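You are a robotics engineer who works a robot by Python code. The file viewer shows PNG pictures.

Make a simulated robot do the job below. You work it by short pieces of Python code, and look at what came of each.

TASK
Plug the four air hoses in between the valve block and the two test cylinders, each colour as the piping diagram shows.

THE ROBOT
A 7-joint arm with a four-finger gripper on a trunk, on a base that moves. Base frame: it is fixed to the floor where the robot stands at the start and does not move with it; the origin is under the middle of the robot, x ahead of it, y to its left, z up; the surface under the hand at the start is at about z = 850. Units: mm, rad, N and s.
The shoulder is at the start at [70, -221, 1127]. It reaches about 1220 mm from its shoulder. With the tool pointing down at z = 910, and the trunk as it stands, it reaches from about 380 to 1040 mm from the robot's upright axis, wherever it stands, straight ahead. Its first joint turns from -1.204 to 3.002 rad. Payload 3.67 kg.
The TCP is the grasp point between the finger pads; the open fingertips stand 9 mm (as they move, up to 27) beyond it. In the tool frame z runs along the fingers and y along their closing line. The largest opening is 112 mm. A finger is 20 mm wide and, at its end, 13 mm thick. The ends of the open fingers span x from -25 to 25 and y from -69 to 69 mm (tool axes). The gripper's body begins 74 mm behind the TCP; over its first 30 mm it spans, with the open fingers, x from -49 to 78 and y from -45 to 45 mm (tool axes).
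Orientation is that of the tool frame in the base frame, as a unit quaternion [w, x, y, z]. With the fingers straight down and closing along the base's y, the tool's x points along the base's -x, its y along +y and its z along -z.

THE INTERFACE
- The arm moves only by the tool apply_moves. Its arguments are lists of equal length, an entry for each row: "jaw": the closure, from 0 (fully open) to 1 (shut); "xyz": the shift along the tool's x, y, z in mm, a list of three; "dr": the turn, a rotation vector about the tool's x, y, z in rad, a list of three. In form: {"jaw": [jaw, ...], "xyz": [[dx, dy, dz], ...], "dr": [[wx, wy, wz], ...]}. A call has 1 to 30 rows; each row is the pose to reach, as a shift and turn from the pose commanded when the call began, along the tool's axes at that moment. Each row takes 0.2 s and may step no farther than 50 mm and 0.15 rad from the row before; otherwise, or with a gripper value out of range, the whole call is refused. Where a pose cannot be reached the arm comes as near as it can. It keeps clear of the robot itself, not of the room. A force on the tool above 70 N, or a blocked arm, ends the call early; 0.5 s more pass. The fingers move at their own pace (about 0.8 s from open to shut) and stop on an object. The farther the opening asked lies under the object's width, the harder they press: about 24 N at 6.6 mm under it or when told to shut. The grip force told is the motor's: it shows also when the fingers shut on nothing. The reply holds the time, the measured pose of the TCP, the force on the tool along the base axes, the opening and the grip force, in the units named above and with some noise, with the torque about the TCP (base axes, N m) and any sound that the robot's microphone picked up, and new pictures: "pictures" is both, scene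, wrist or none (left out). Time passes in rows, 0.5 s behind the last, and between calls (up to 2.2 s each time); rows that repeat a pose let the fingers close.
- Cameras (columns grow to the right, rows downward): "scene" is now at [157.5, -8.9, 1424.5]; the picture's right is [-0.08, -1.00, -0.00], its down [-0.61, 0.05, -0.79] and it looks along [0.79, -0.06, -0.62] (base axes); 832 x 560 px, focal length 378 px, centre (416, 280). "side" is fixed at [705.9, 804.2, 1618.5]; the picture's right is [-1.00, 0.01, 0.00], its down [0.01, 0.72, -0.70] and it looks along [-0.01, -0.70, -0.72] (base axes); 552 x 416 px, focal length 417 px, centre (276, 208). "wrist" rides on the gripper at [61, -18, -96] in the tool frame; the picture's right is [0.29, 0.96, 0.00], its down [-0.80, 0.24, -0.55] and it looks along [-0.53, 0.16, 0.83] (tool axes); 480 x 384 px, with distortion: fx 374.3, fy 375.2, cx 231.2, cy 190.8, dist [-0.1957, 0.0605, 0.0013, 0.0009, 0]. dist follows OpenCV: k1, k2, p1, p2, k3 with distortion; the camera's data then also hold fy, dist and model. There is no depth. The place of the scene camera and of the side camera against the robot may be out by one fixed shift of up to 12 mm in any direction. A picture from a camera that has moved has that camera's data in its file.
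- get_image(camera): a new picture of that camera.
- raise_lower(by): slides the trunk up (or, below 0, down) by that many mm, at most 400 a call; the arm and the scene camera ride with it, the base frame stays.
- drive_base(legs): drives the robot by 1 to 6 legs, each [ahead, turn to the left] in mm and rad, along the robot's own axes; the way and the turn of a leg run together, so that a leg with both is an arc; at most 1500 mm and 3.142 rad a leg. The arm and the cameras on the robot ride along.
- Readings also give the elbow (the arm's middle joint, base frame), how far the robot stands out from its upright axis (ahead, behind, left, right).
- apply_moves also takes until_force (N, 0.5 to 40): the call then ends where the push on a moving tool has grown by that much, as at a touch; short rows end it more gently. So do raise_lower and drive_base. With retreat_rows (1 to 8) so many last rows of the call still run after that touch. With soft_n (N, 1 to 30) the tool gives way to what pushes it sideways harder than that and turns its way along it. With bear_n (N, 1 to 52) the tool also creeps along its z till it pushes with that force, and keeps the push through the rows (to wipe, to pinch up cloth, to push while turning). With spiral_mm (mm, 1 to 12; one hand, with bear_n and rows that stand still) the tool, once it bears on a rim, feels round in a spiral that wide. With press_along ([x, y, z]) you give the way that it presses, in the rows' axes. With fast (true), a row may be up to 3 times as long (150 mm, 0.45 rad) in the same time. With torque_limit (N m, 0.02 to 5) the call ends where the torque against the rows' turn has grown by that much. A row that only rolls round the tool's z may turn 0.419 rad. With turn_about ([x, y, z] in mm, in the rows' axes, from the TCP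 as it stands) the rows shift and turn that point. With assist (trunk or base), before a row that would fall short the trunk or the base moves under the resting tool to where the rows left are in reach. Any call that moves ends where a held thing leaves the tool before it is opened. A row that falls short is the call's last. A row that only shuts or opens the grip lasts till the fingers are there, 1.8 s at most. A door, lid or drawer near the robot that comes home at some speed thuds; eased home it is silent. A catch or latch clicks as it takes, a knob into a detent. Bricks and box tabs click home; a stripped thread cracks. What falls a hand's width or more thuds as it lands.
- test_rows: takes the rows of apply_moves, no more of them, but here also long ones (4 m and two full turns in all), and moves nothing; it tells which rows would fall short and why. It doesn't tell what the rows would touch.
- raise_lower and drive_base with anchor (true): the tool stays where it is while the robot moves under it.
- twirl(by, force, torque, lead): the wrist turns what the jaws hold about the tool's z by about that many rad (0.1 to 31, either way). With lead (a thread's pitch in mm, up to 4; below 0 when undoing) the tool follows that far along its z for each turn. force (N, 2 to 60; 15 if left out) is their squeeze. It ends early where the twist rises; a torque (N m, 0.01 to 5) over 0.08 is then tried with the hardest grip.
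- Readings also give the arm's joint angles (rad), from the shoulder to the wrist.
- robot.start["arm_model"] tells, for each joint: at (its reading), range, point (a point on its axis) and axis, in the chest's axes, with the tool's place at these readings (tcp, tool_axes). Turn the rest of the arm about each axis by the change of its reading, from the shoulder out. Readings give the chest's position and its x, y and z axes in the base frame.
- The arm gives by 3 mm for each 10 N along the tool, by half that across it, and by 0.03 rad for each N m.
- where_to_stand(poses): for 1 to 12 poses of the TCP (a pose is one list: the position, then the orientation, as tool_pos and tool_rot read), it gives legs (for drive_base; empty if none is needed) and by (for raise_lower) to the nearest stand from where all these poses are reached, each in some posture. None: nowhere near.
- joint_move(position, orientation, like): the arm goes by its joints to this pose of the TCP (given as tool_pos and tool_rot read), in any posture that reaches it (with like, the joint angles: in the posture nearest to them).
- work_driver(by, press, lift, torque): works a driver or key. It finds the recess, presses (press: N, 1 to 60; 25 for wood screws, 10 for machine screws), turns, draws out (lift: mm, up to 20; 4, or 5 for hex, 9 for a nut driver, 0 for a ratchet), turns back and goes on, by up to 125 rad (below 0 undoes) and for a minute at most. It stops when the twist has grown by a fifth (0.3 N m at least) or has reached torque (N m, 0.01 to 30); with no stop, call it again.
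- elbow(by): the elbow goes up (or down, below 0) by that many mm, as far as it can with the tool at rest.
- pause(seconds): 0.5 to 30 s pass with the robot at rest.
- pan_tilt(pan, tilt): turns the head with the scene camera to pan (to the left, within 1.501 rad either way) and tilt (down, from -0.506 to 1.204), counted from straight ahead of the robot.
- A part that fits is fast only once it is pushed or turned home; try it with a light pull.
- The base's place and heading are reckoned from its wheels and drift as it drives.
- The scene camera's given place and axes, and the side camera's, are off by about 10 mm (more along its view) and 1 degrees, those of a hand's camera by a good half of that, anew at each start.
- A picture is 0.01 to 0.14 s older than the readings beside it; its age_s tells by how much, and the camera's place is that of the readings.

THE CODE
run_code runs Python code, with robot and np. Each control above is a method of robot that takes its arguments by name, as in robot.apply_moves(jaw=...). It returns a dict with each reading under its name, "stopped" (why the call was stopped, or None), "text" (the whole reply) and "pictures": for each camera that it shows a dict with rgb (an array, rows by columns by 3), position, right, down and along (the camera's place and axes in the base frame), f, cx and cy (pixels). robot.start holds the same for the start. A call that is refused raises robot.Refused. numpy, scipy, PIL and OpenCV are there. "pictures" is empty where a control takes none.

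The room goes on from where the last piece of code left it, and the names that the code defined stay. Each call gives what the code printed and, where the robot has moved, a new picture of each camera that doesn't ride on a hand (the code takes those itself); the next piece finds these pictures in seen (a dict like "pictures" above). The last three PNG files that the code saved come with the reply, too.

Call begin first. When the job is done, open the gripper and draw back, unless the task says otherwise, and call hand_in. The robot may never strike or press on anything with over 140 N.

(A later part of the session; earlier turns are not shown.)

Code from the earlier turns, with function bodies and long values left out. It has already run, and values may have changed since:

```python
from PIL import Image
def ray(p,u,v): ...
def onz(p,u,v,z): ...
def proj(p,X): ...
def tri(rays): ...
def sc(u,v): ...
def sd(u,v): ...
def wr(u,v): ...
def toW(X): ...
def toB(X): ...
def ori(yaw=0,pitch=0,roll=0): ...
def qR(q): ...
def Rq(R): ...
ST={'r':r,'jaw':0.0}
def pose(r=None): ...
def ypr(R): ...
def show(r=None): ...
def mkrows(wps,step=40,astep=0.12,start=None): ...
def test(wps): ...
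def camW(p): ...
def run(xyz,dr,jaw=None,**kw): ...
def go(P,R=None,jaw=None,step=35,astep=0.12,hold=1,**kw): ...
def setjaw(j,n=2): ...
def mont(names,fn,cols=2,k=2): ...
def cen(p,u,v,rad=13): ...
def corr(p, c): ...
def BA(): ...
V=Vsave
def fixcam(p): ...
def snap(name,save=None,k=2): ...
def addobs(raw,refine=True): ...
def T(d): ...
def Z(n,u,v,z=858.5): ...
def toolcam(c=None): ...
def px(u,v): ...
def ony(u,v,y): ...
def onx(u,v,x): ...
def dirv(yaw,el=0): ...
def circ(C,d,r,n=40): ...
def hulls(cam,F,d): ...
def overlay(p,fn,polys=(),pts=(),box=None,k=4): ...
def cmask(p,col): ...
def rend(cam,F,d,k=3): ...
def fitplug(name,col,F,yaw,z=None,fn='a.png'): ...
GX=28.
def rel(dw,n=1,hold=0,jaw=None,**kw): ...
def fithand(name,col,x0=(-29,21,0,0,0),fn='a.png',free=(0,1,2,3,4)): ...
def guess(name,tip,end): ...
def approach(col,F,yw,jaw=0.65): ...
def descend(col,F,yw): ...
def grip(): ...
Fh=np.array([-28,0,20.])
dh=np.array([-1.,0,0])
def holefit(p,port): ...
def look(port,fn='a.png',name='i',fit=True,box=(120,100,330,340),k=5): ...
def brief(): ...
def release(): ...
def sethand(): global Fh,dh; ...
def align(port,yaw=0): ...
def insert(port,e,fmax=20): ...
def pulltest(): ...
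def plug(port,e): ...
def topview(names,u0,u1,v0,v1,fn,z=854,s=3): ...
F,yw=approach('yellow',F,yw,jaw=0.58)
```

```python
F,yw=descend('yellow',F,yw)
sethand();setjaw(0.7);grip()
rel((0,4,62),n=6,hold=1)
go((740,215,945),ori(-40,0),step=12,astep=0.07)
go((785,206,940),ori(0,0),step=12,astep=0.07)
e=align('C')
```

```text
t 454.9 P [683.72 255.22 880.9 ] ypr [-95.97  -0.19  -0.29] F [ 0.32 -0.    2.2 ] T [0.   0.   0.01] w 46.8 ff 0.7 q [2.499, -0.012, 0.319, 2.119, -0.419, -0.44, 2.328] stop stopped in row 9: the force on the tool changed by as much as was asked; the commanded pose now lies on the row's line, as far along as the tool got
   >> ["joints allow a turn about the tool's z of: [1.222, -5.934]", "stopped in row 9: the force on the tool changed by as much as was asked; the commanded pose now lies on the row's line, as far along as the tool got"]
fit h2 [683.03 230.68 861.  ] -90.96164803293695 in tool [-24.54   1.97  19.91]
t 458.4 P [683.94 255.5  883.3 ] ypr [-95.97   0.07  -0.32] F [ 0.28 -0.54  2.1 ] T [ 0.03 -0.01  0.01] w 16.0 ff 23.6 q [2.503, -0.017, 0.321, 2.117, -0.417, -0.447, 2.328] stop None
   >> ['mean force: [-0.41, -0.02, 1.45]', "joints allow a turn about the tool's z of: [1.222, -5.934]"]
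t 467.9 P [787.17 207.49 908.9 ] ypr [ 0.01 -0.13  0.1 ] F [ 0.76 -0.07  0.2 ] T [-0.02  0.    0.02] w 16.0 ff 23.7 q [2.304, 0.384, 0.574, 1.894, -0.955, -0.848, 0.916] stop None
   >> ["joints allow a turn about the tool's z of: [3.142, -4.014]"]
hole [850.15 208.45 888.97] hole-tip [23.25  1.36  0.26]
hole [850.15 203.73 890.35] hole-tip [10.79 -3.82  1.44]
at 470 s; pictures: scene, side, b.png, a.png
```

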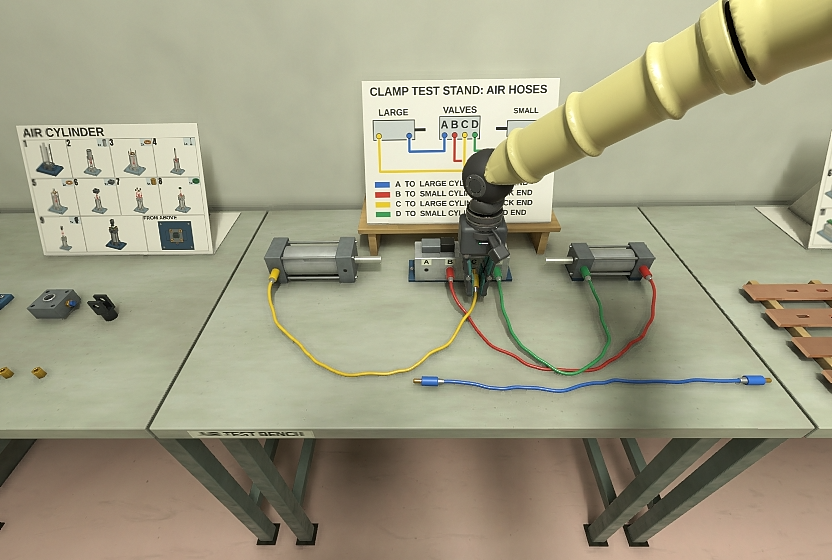

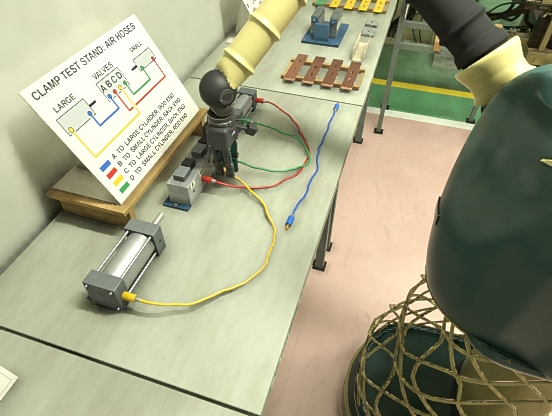

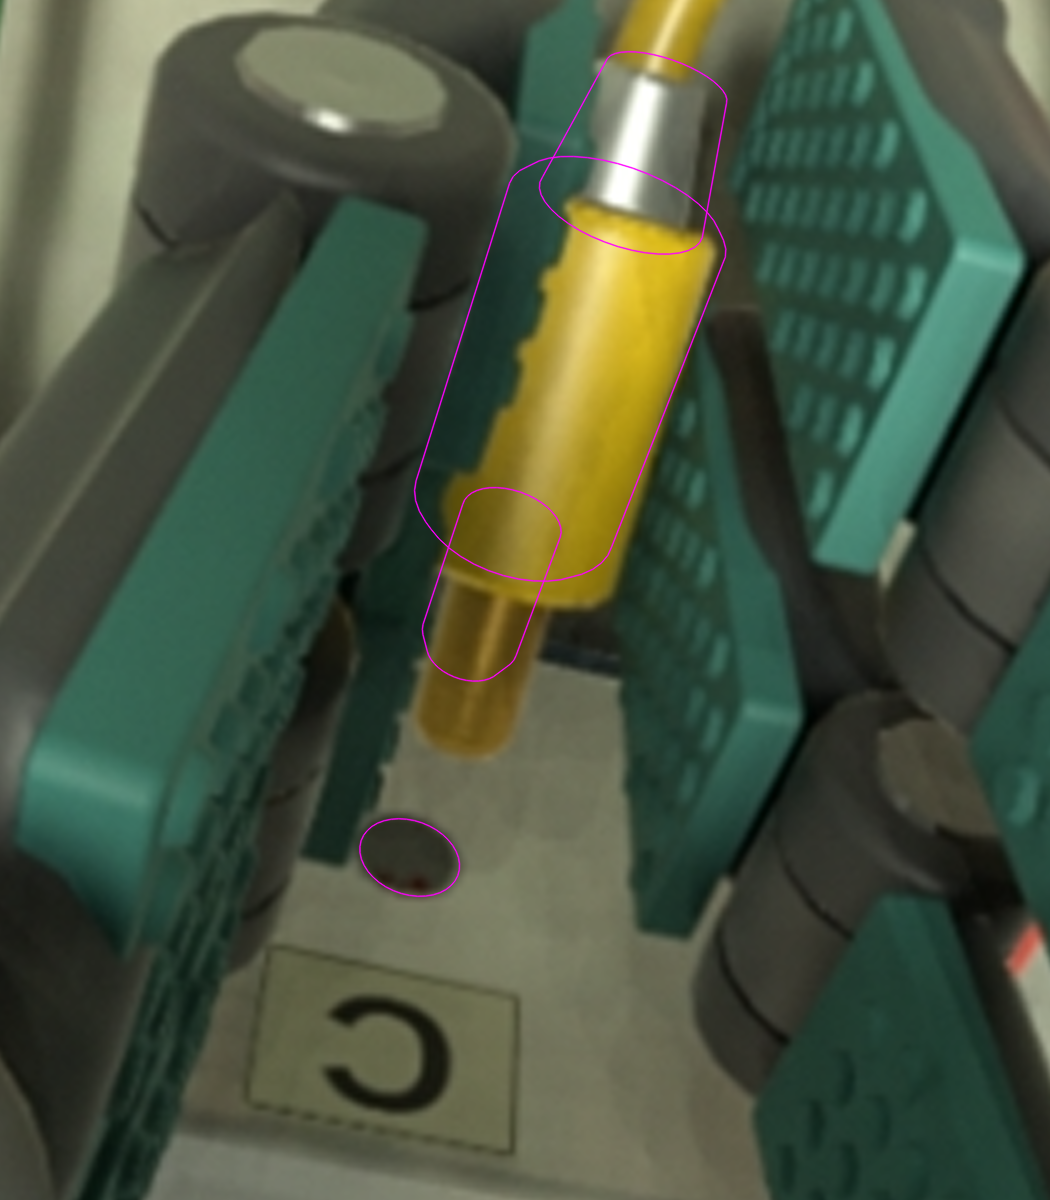

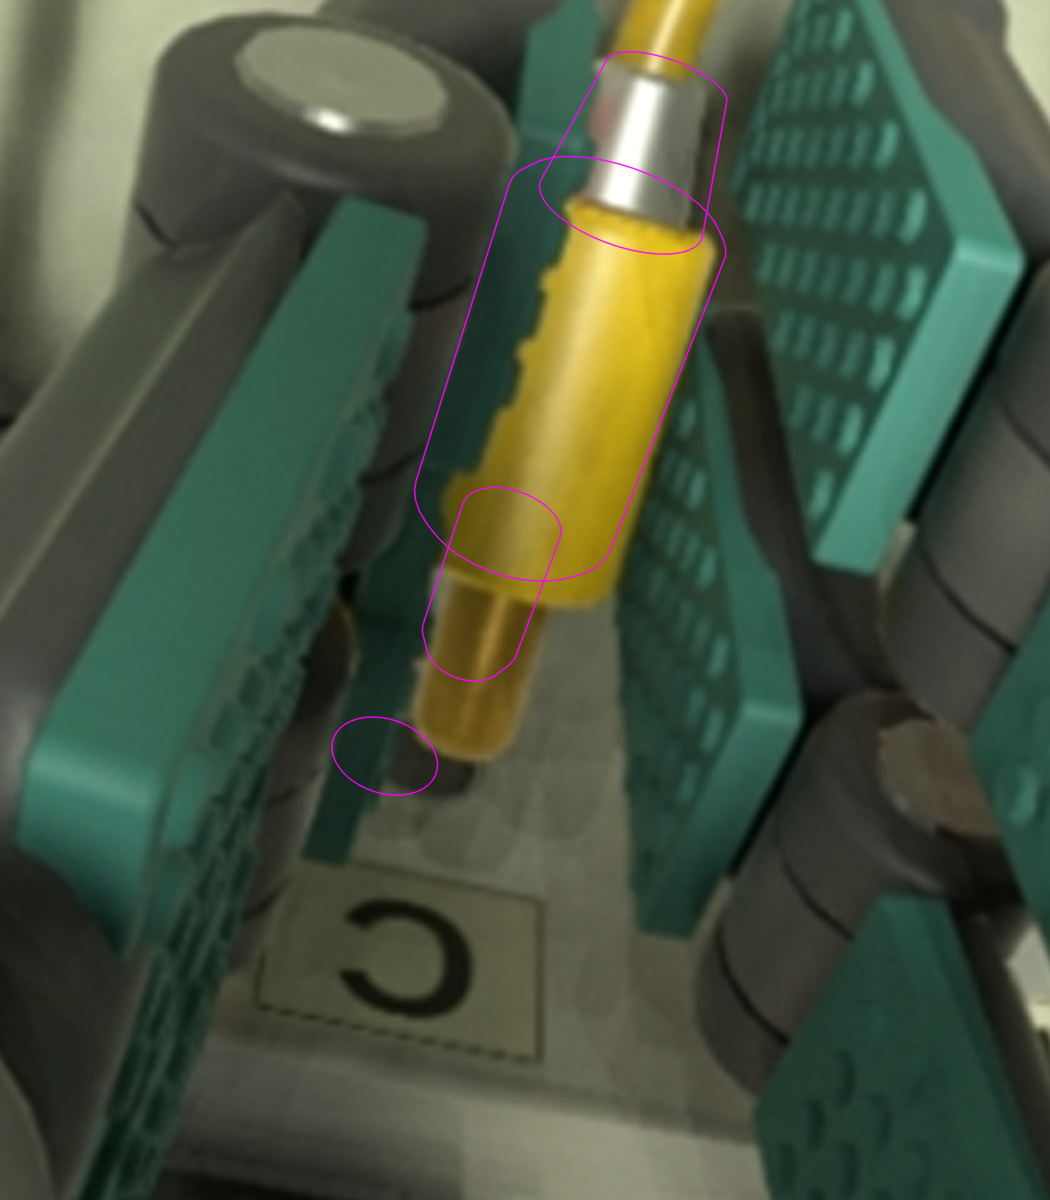

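```python
Image.fromarray(V['h2']['rgb']).resize((960,768),Image.BICUBIC).save('b.png')
rel((-14,0,0),n=3);rel((0,0,38),n=4)
go((735,300,940),ori(-35,0),step=12,astep=0.07)
go((735,300,905),ori(-35,0),step=8)
rel((0,0,-28),n=28,until_force=2.5);show();snap('g')
setjaw(0.8,2);setjaw(0.65,3);show();snap('g2')
mont(['g','g2'],'a.png')
```

```text
t 482.0 P [735.35 299.6  882.6 ] ypr [-35.12  -0.     0.  ] F [0.13 0.57 1.5 ] T [0.03 0.07 0.01] w 16.0 ff 23.6 q [2.354, 0.122, 0.52, 1.965, -0.785, -0.649, 1.593] stop stopped in row 27: the force on the tool changed by as much as was asked; the commanded pose now lies on the row's line, as far along as the tool got
   >> ["joints allow a turn about the tool's z of: [2.094, -4.887]", "stopped in row 27: the force on the tool changed by as much as was asked; the commanded pose now lies on the row's line, as far along as the tool got"]
t 484.2 P [735.77 299.94 882.1 ] ypr [-35.12  -0.     0.  ] F [ 0.63 -0.32  0.3 ] T [0.02 0.04 0.02] w 39.7 ff 0.1 q [2.354, 0.122, 0.52, 1.963, -0.784, -0.649, 1.593] stop None
   >> ['mean force: [-0.12, 0.04, -0.11]', "joints allow a turn about the tool's z of: [2.094, -4.887]"]
at 485 s; pictures: scene, side, b.png, a.png
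```

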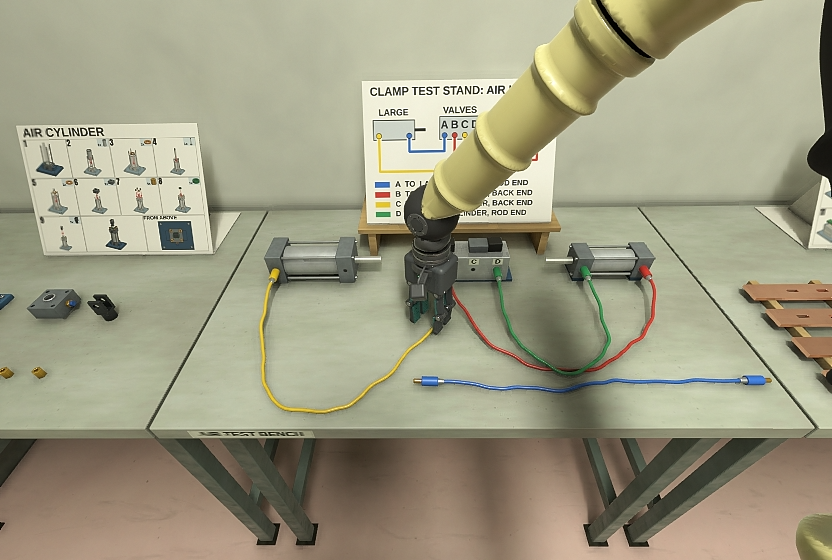

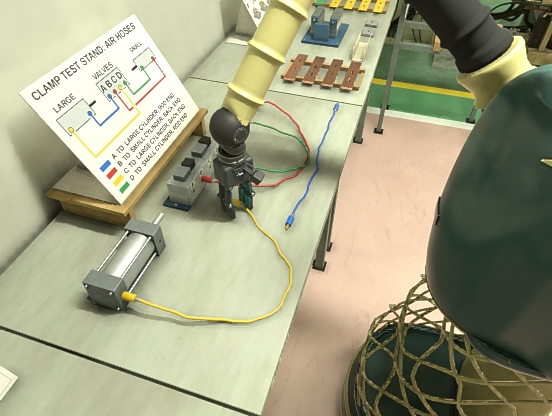

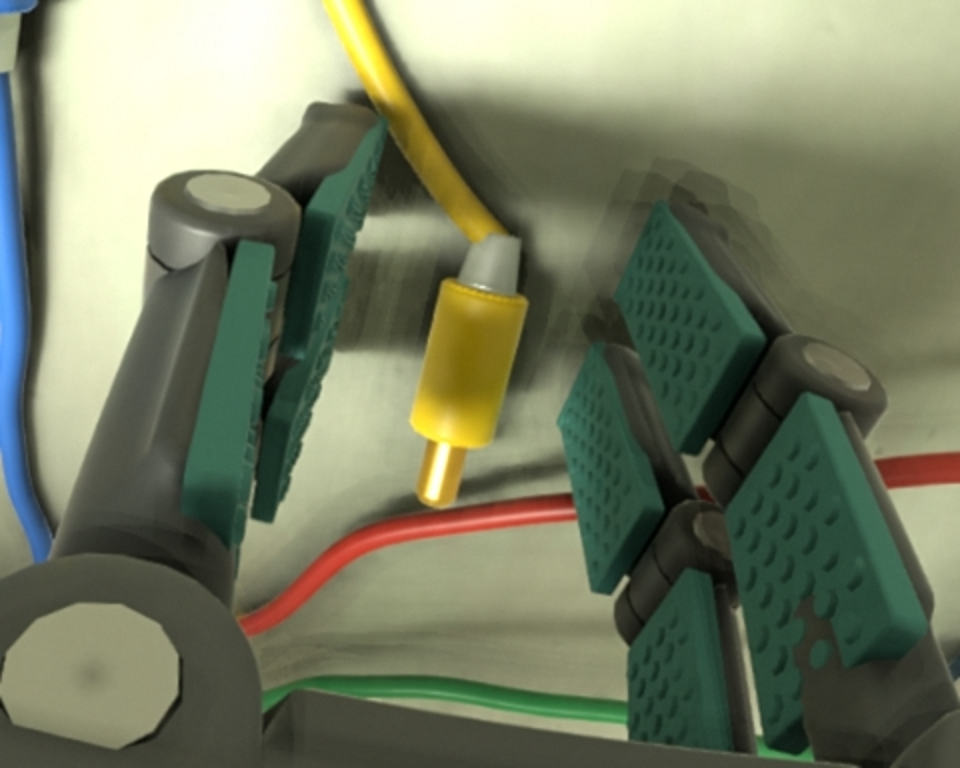

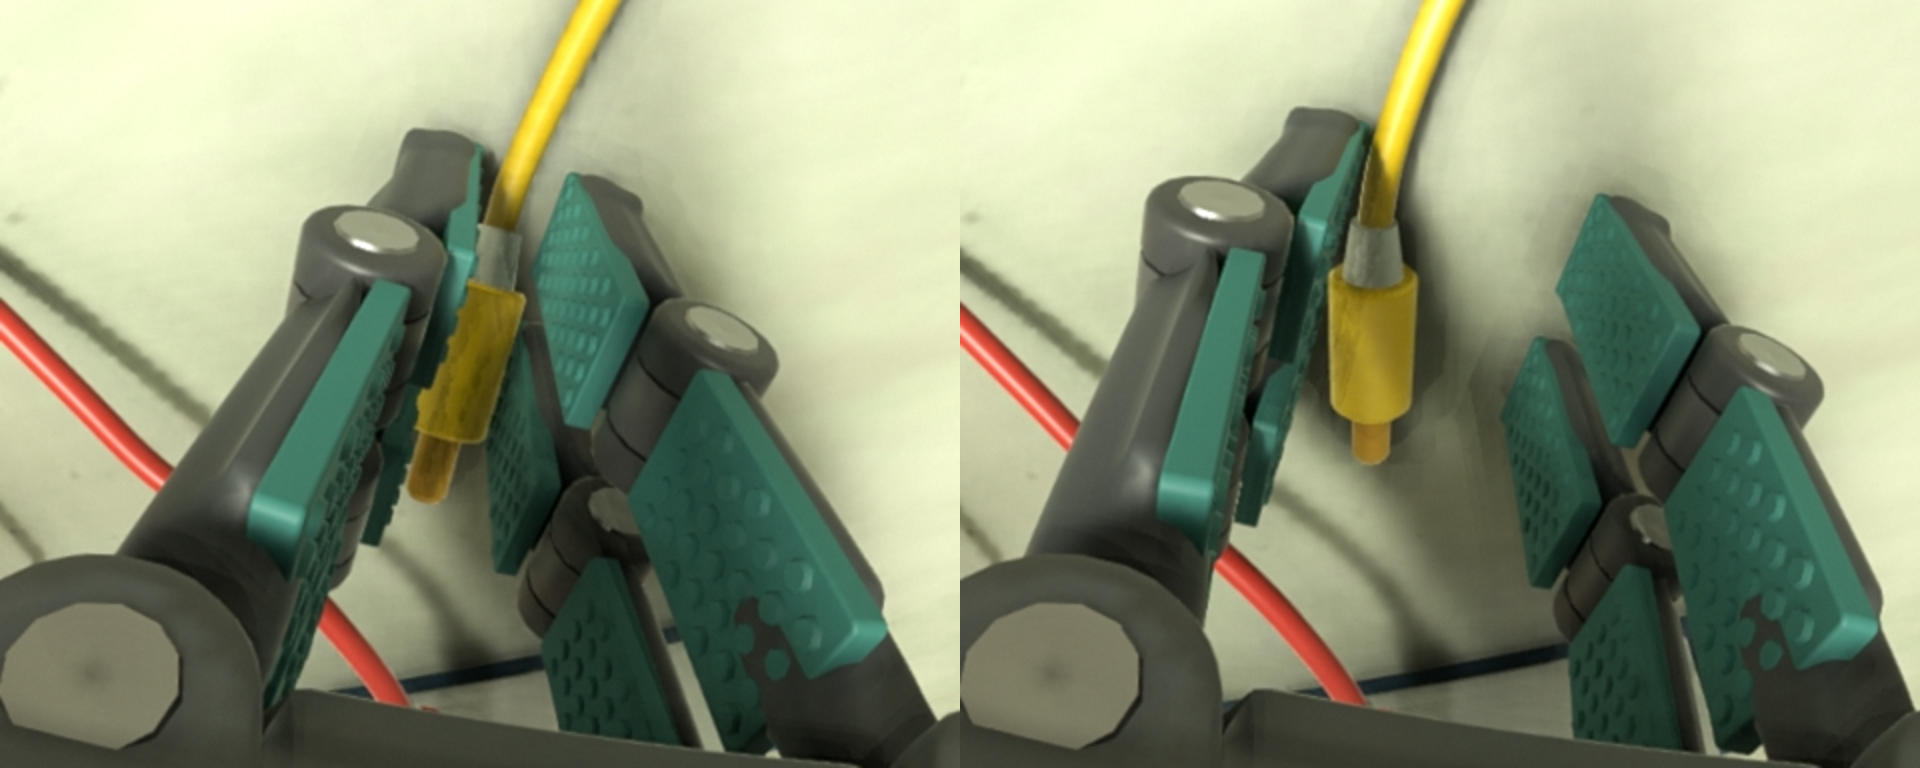

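```python
F,yw=guess('g2',(1371,464),(1378,222));F,yw=fitplug('g2','yellow',F,yw)
```

```text
len 54.25622260693987
fit g2 [754.4  278.98 858.5 ] -20.990547618655903 in tool [-27.3   -6.43  23.6 ]
at 485 s; pictures: a.png
```

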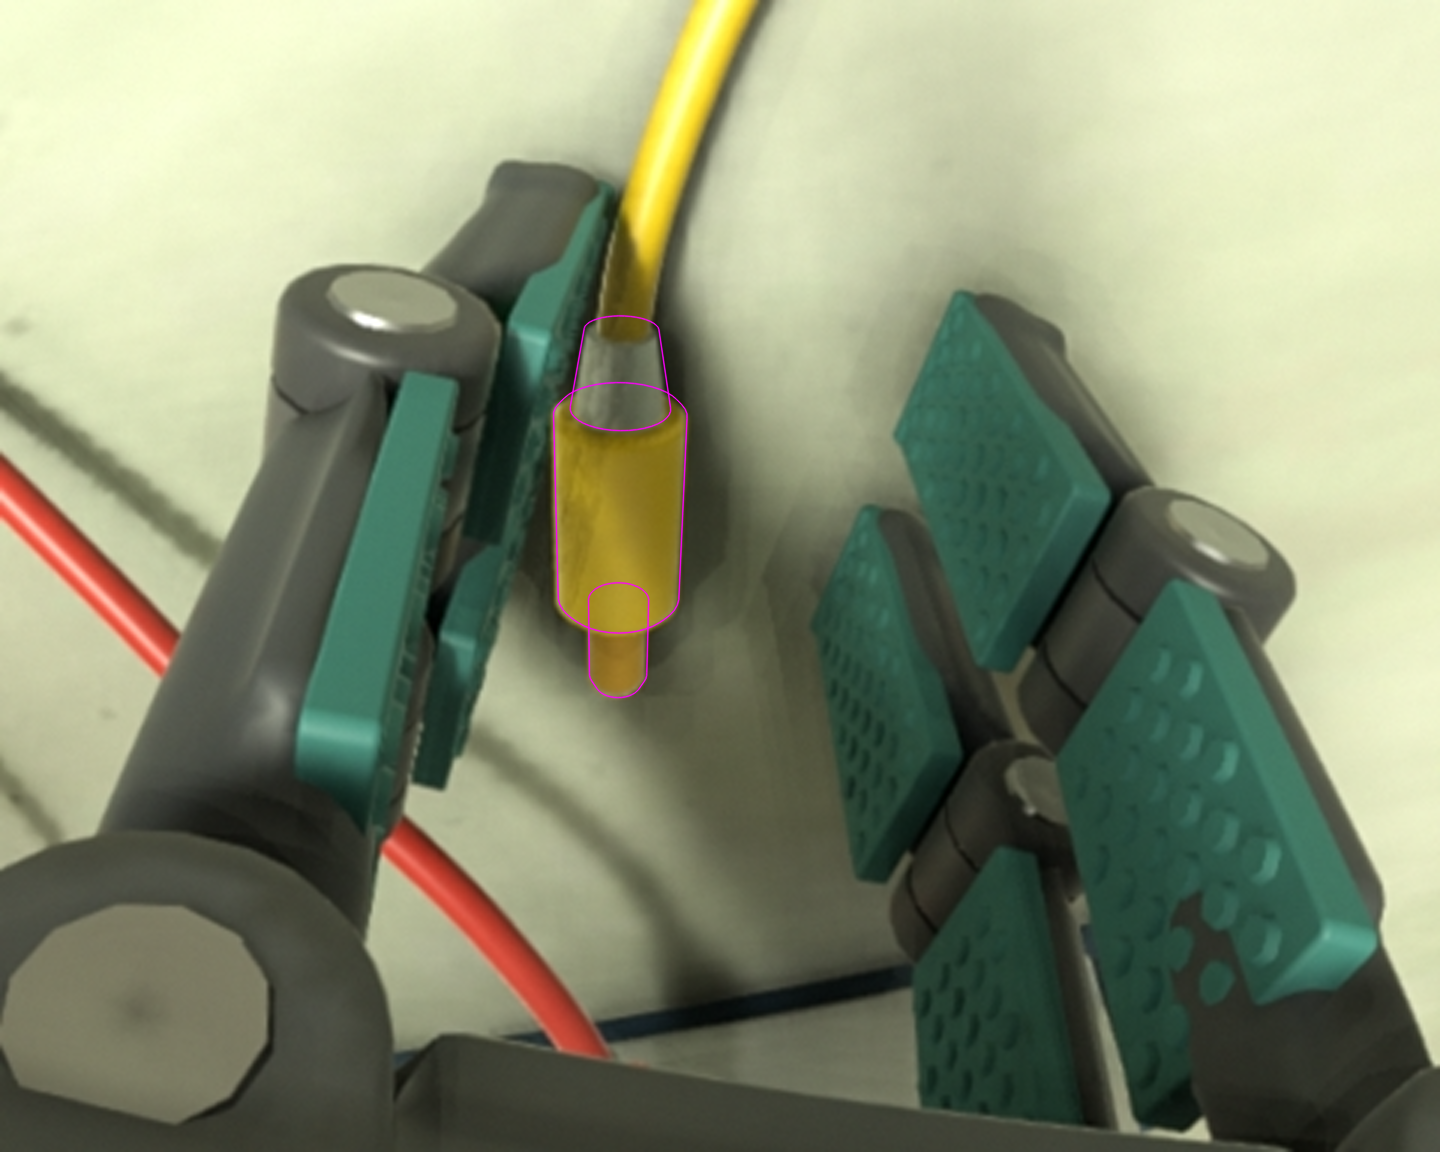

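```python
go(np.r_[(F-dirv(yw)*GX)[:2],884],ori(yw,0),step=4,astep=0.05);snap('h');show()
F,yw=fitplug('h','yellow',F,yw)
```

```text
t 486.5 P [727.91 290.77 884.6 ] ypr [-20.94  -0.     0.  ] F [ 0.51  0.06 -0.7 ] T [ 0.03 -0.   -0.01] w 39.7 ff 0.0 q [2.349, 0.173, 0.541, 1.991, -0.855, -0.67, 1.395] stop None
   >> ['mean force: [0.12, -0.21, 0.22]']
fit h [752.84 277.36 858.5 ] -20.435416841140324 in tool [-28.07  -3.62  26.1 ]
at 487 s; pictures: scene, side, a.png
```

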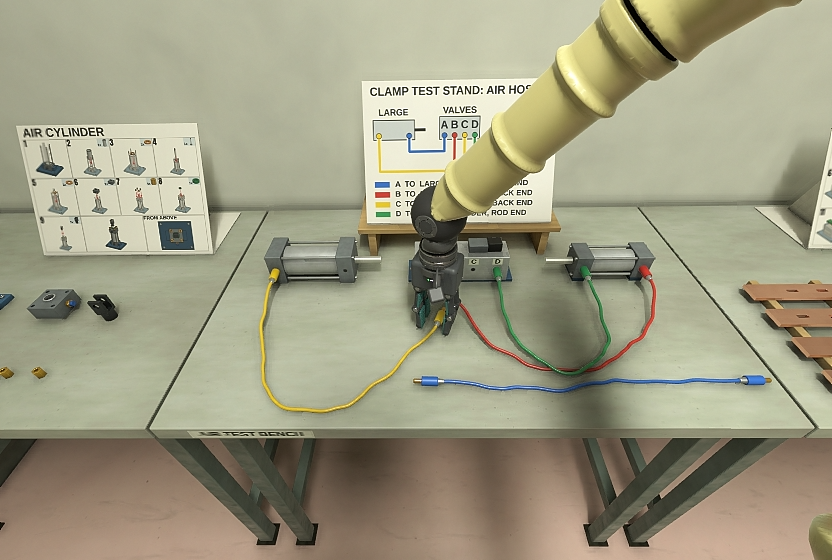

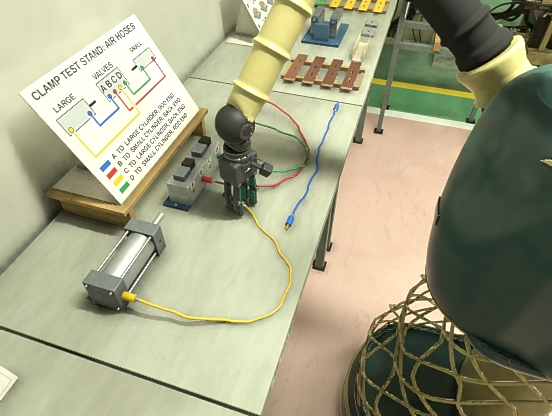

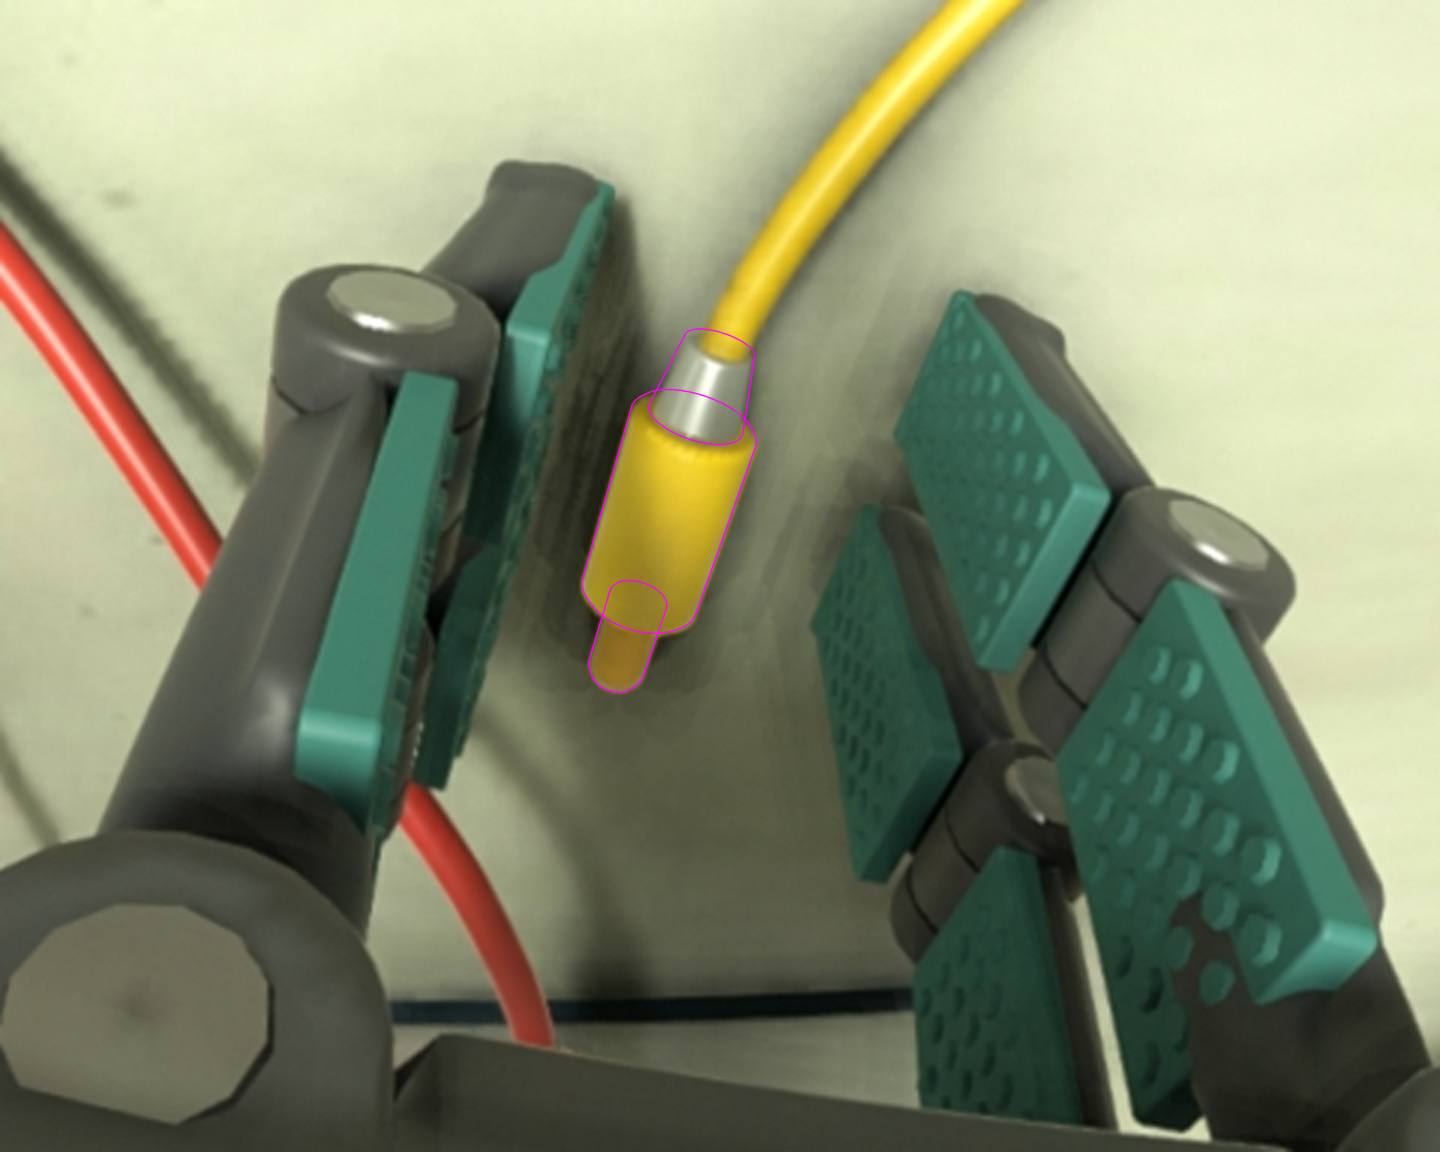

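```python
F,yw=descend('yellow',F,yw)
sethand();grip()
rel((0,4,62),n=6,hold=1)
p=snap('g1');overlay(p,'b.png',hulls(toolcam(),Fh,dh).values(),k=5,box=(120,100,330,340));
```

```text
t 489.9 P [727.25 286.99 875.8 ] ypr [-20.33   0.04  -0.11] F [-0.26 -0.5   1.4 ] T [-0.02 -0.01  0.01] w 39.7 ff 0.1 q [2.342, 0.173, 0.534, 1.997, -0.871, -0.66, 1.393] stop stopped in row 12: the force on the tool changed by as much as was asked; the commanded pose now lies on the row's line, as far along as the tool got
   >> ["joints allow a turn about the tool's z of: [2.443, -4.712]", "stopped in row 12: the force on the tool changed by as much as was asked; the commanded pose now lies on the row's line, as far along as the tool got"]
fit h2 [754.24 276.67 855.8 ] -20.560636704633716 in tool [-28.96  -0.2   20.02]
t 493.1 P [726.74 286.93 876.2 ] ypr [-20.33  -0.07  -0.15] F [-0.06  0.82  1.3 ] T [-0.01  0.01  0.01] w 15.5 ff 24.0 q [2.342, 0.173, 0.534, 1.998, -0.869, -0.66, 1.393] stop None
   >> ['mean force: [0.07, -0.06, 0.25]', "joints allow a turn about the tool's z of: [2.443, -4.712]"]
at 496 s; pictures: scene, side, a.png, b.png
```

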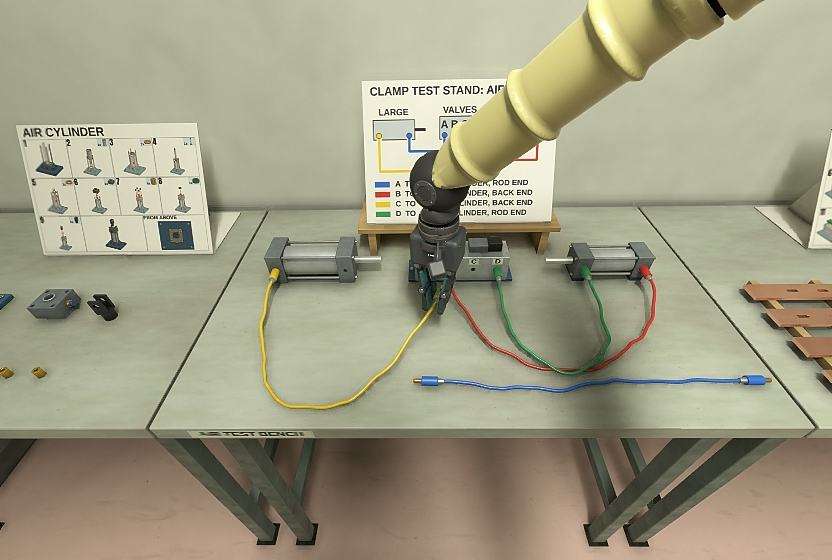

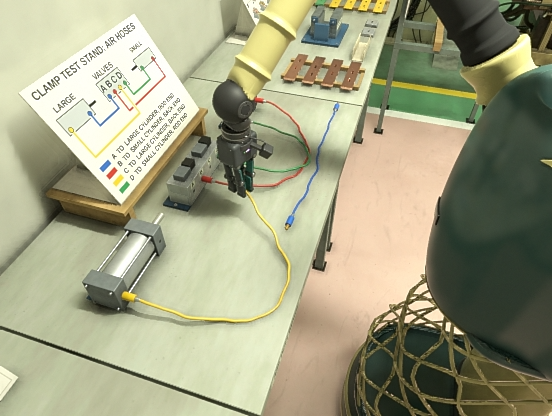

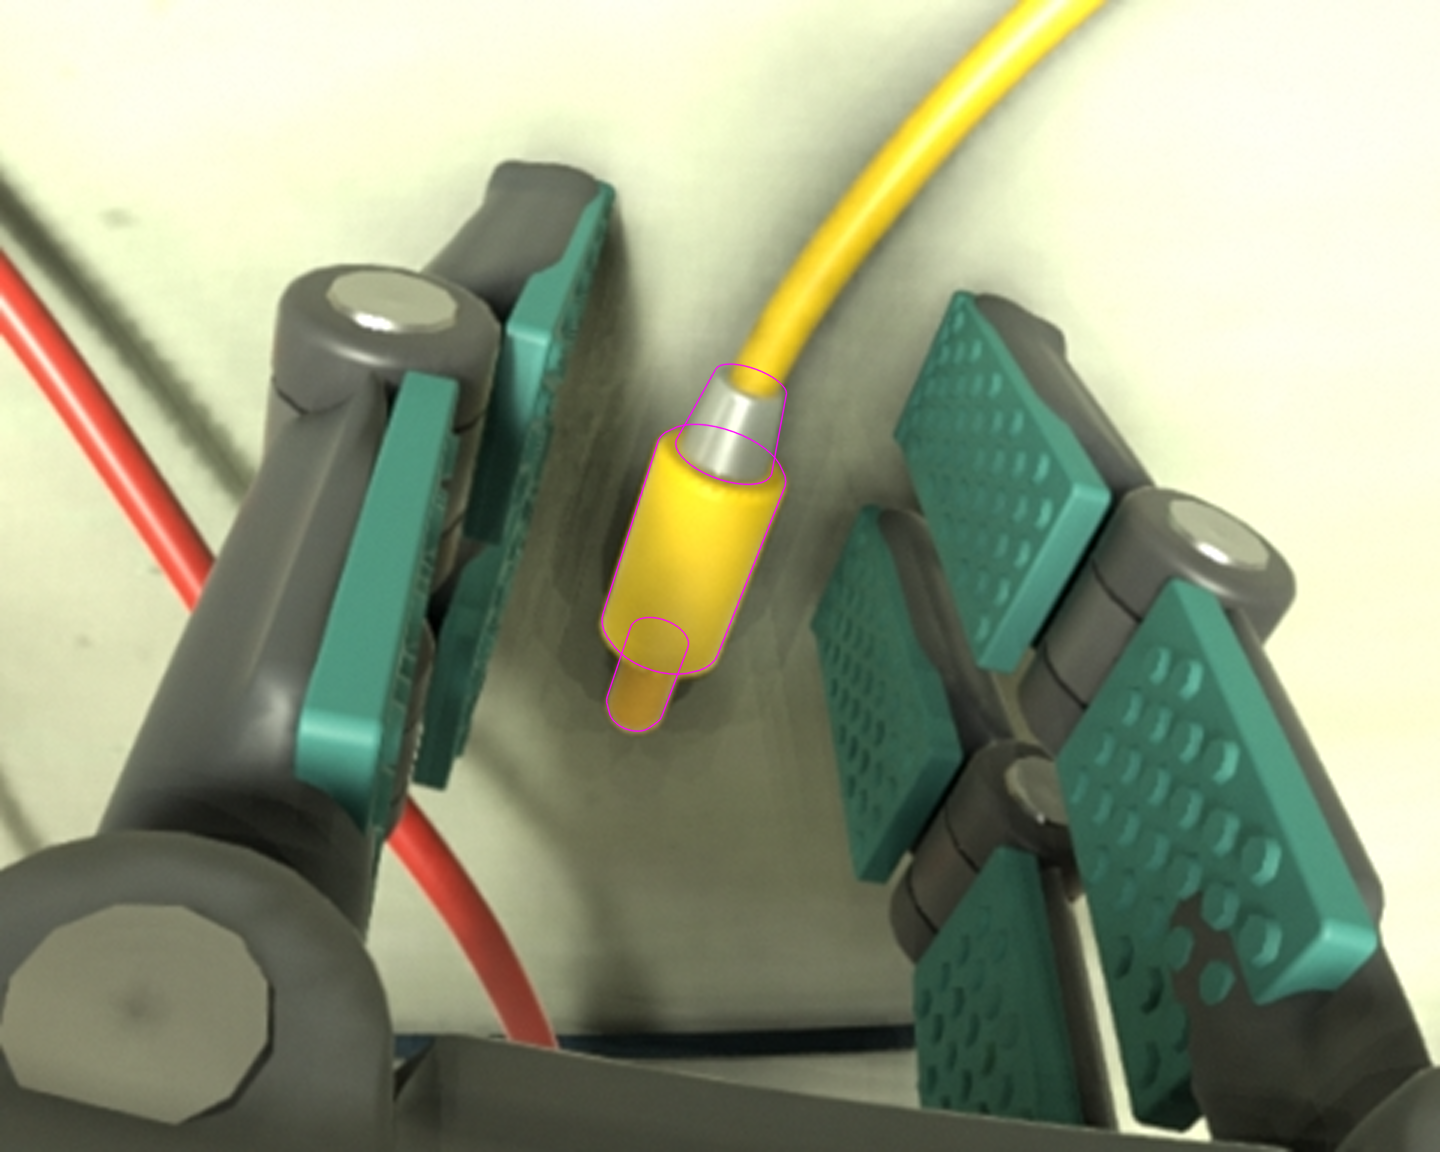

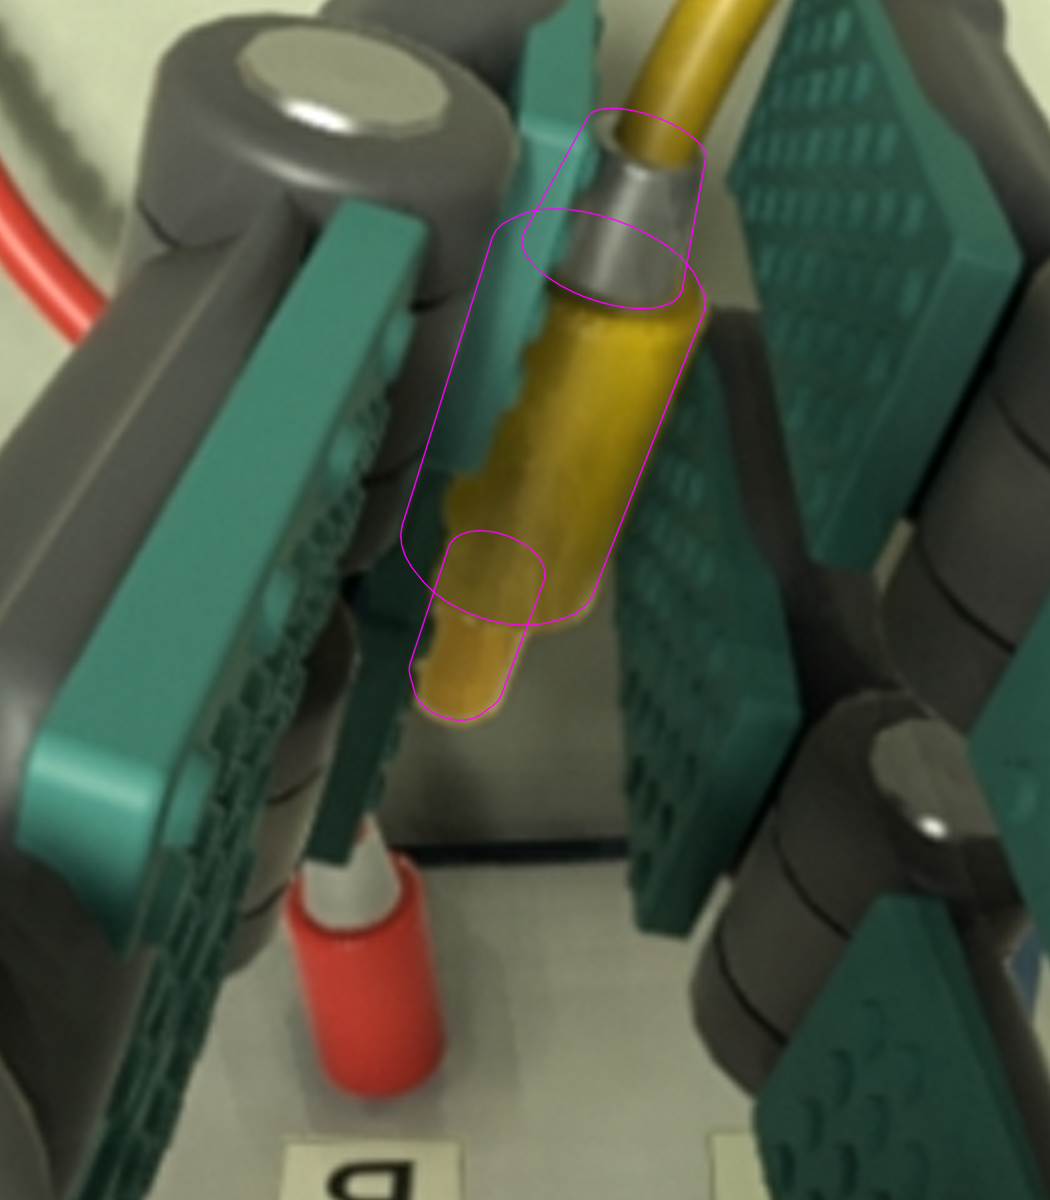

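```python
go((784,207,940),ori(0,0),step=12,astep=0.07)
e=align('C')
```

```text
t 499.2 P [785.66 207.63 908.2 ] ypr [0.24 0.08 0.24] F [-0.67 -0.53  0.  ] T [0.01 0.03 0.01] w 15.5 ff 23.8 q [2.311, 0.375, 0.562, 1.901, -0.946, -0.834, 0.909] stop None
   >> ["joints allow a turn about the tool's z of: [3.142, -4.014]"]
hole [850.15 208.63 889.41] hole-tip [20.34  1.09  1.54]
hole [850.15 208.88 889.91] hole-tip [12.96  0.11  0.24]
at 501 s; pictures: scene, side, b.png, a.png
```

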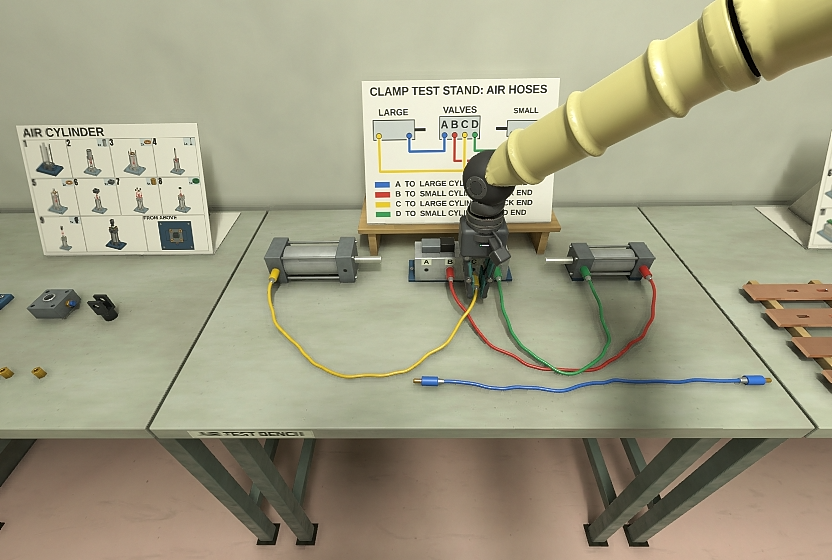

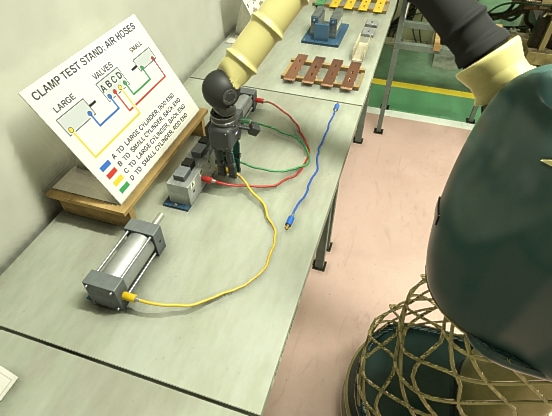

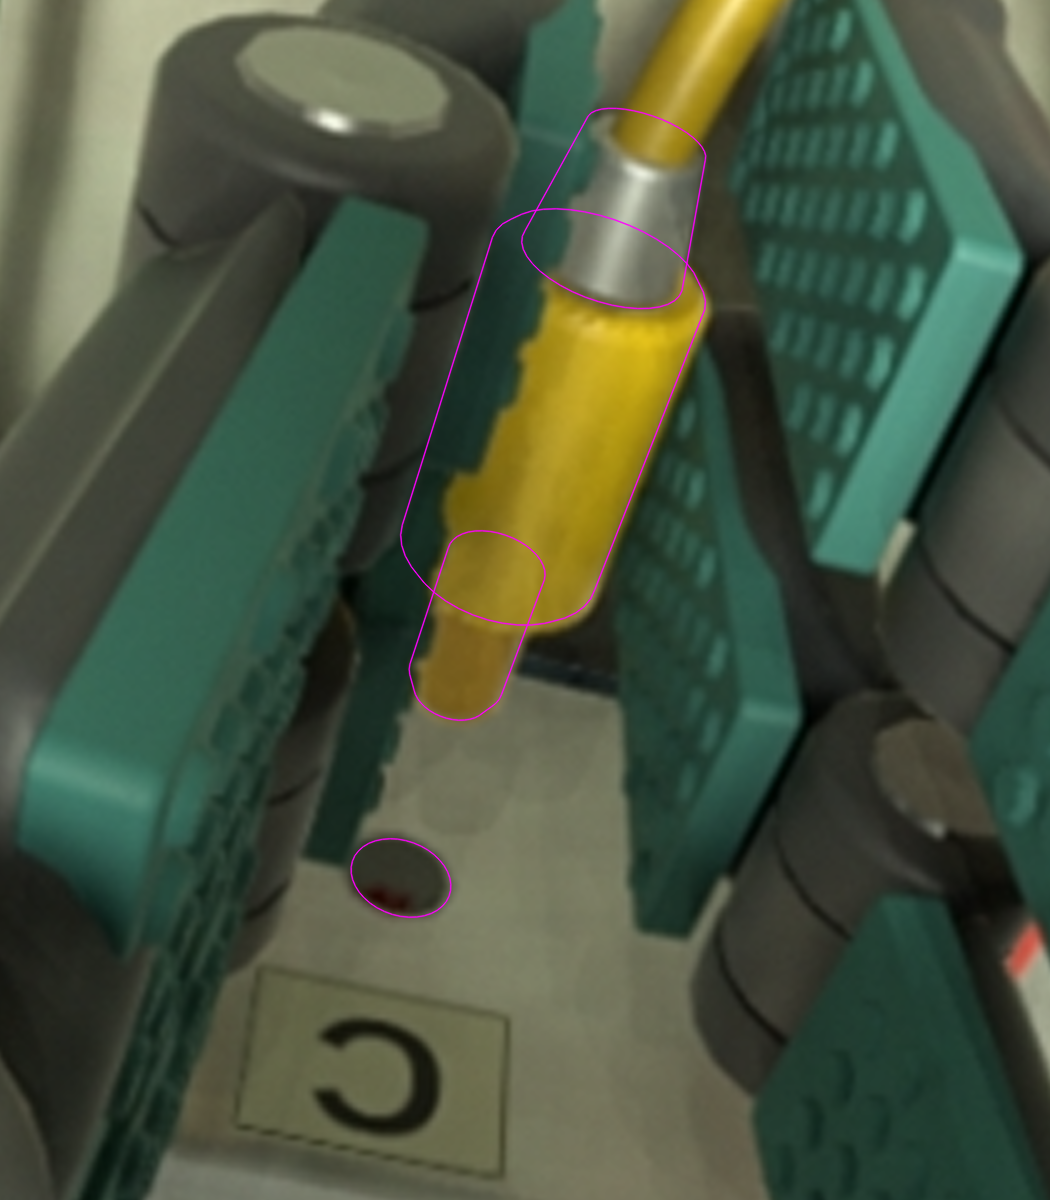

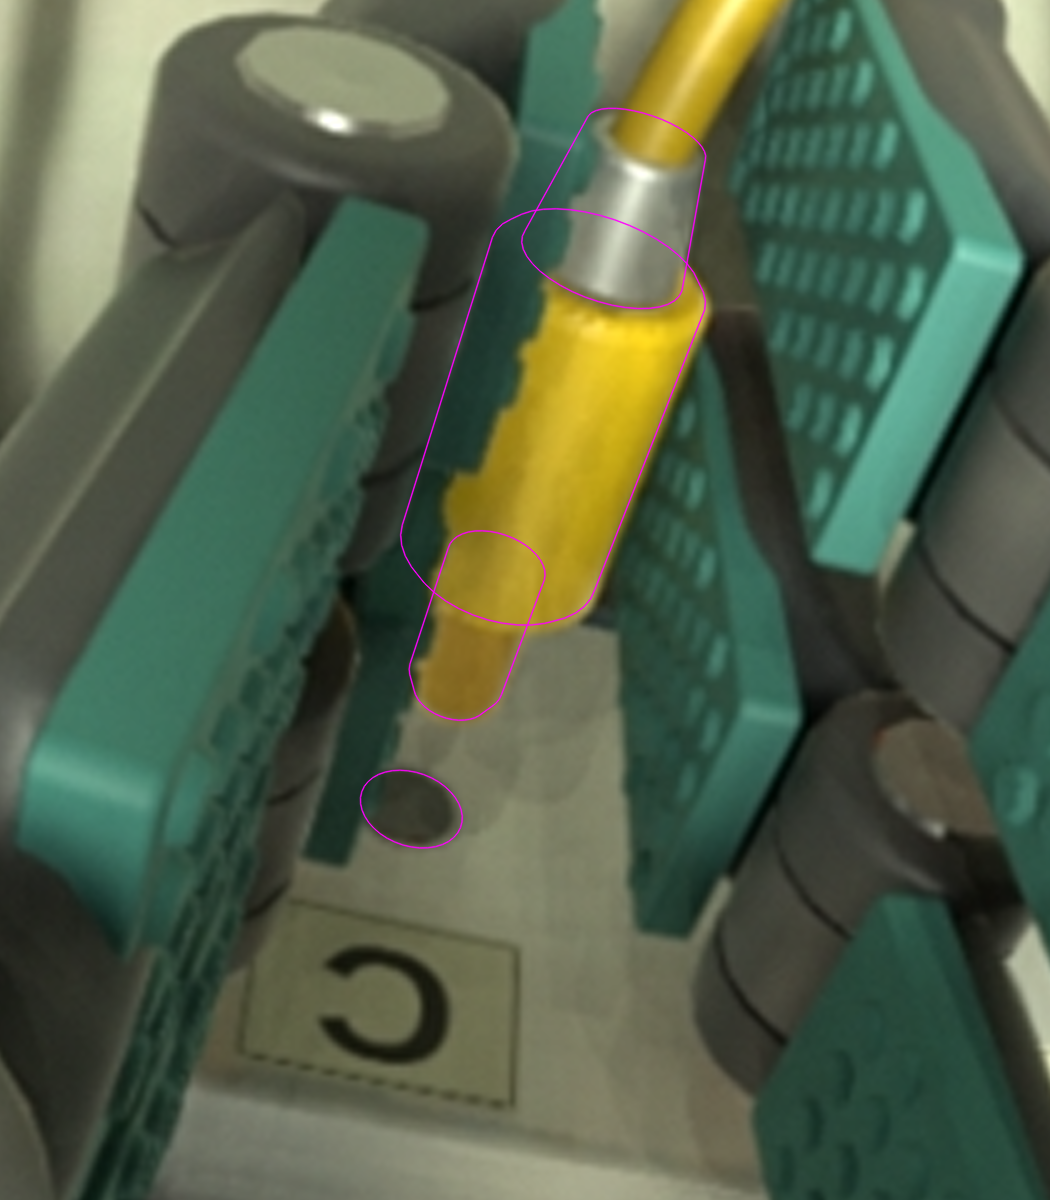

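```python
if plug('C',e):
    go((680,260,1000),ori(40,0),jaw=0.6)
    go((595,270,950),ori(90,0));show();snap('h','a.png')
```

```text
P [805.32 206.33 910.2 ] F [-0.02  0.12 -0.33] T [0.01 0.03 0.03] w 15.5 []
P [804.89 207.97 909.4 ] F [ 0.14 -0.02 -0.41] T [ 0.03 -0.01  0.  ] w 15.5 []
P [807.37 209.41 909.9 ] F [-0.1  -0.25 -0.26] T [ 0.04  0.01 -0.02] w 15.5 []
P [809.79 207.46 908.8 ] F [-1.5  -2.04 -1.11] T [-0.02  0.12 -0.11] w 15.5 []
P [811.44 208.2  910.4 ] F [-3.65 -0.54 -2.08] T [ 0.03  0.17 -0.02] w 15.5 []
P [812.35 207.97 910.3 ] F [-3.1  -1.31 -0.4 ] T [-0.02  0.03 -0.05] w 15.5 []
P [814.81 207.19 909.1 ] F [-5.02 -0.31 -0.47] T [-0.02  0.11  0.  ] w 15.5 []
P [815.98 207.15 910.3 ] F [-7.16 -0.04  0.17] T [-0.05  0.14 -0.01] w 15.5 []
P [816.38 206.23 908.5 ] F [-9.95  0.03 -0.02] T [ 0.03  0.18 -0.03] w 15.5 []
P [817.81 207.01 908.4 ] F [-10.79  -0.08  -0.71] T [-0.01  0.25 -0.03] w 15.5 []
P [819.08 207.32 909.7 ] F [-10.12  -0.54  -0.4 ] T [-0.03  0.24 -0.01] w 15.5 ['heard: snap']
P [819.59 207.69 908.6 ] F [-16.41  -0.48  -0.64] T [-0.02  0.28 -0.06] w 15.5 []
P [819.59 207.69 908.6 ] F [-20.35  -1.07   0.16] T [ 0.03  0.27 -0.06] w 15.5 []
snap True depth 13.6038926193836
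P [820.  207.4 908. ] F [5.55 0.77 0.2 ] T [-0.01 -0.13  0.03] w 15.5 []
pull [5.55 0.77 0.2 ] moved 0.408705180853417
P [820.09 207.43 908.1 ] F [2.89 1.04 1.01] T [ 0.06 -0.09 -0.02] w 15.5 []
hole [850.15 206.67 889.19] hole-tip [-14.25  -0.5    0.78]
good True
P [820.22 207.05 907.8 ] F [0.63 0.11 0.26] T [ 0.01  0.   -0.01] w 29.6 []
P [811.46 207.16 983.2 ] F [-1.74 -0.46  0.3 ] T [-0.    0.01  0.  ] w 29.6 []
t 531.0 P [595.93 270.5  949.1 ] ypr [89.98  0.03 -0.16] F [ 0.38 -0.51 -0.6 ] T [-0.04  0.03 -0.03] w 44.2 ff 0.0 q [2.33, 0.504, 0.859, 2.302, -1.203, -0.969, -0.127] stop None
   >> ["joints allow a turn about the tool's z of: [4.538, -2.967]"]
at 532 s; pictures: scene, side, b.png, a.png
```

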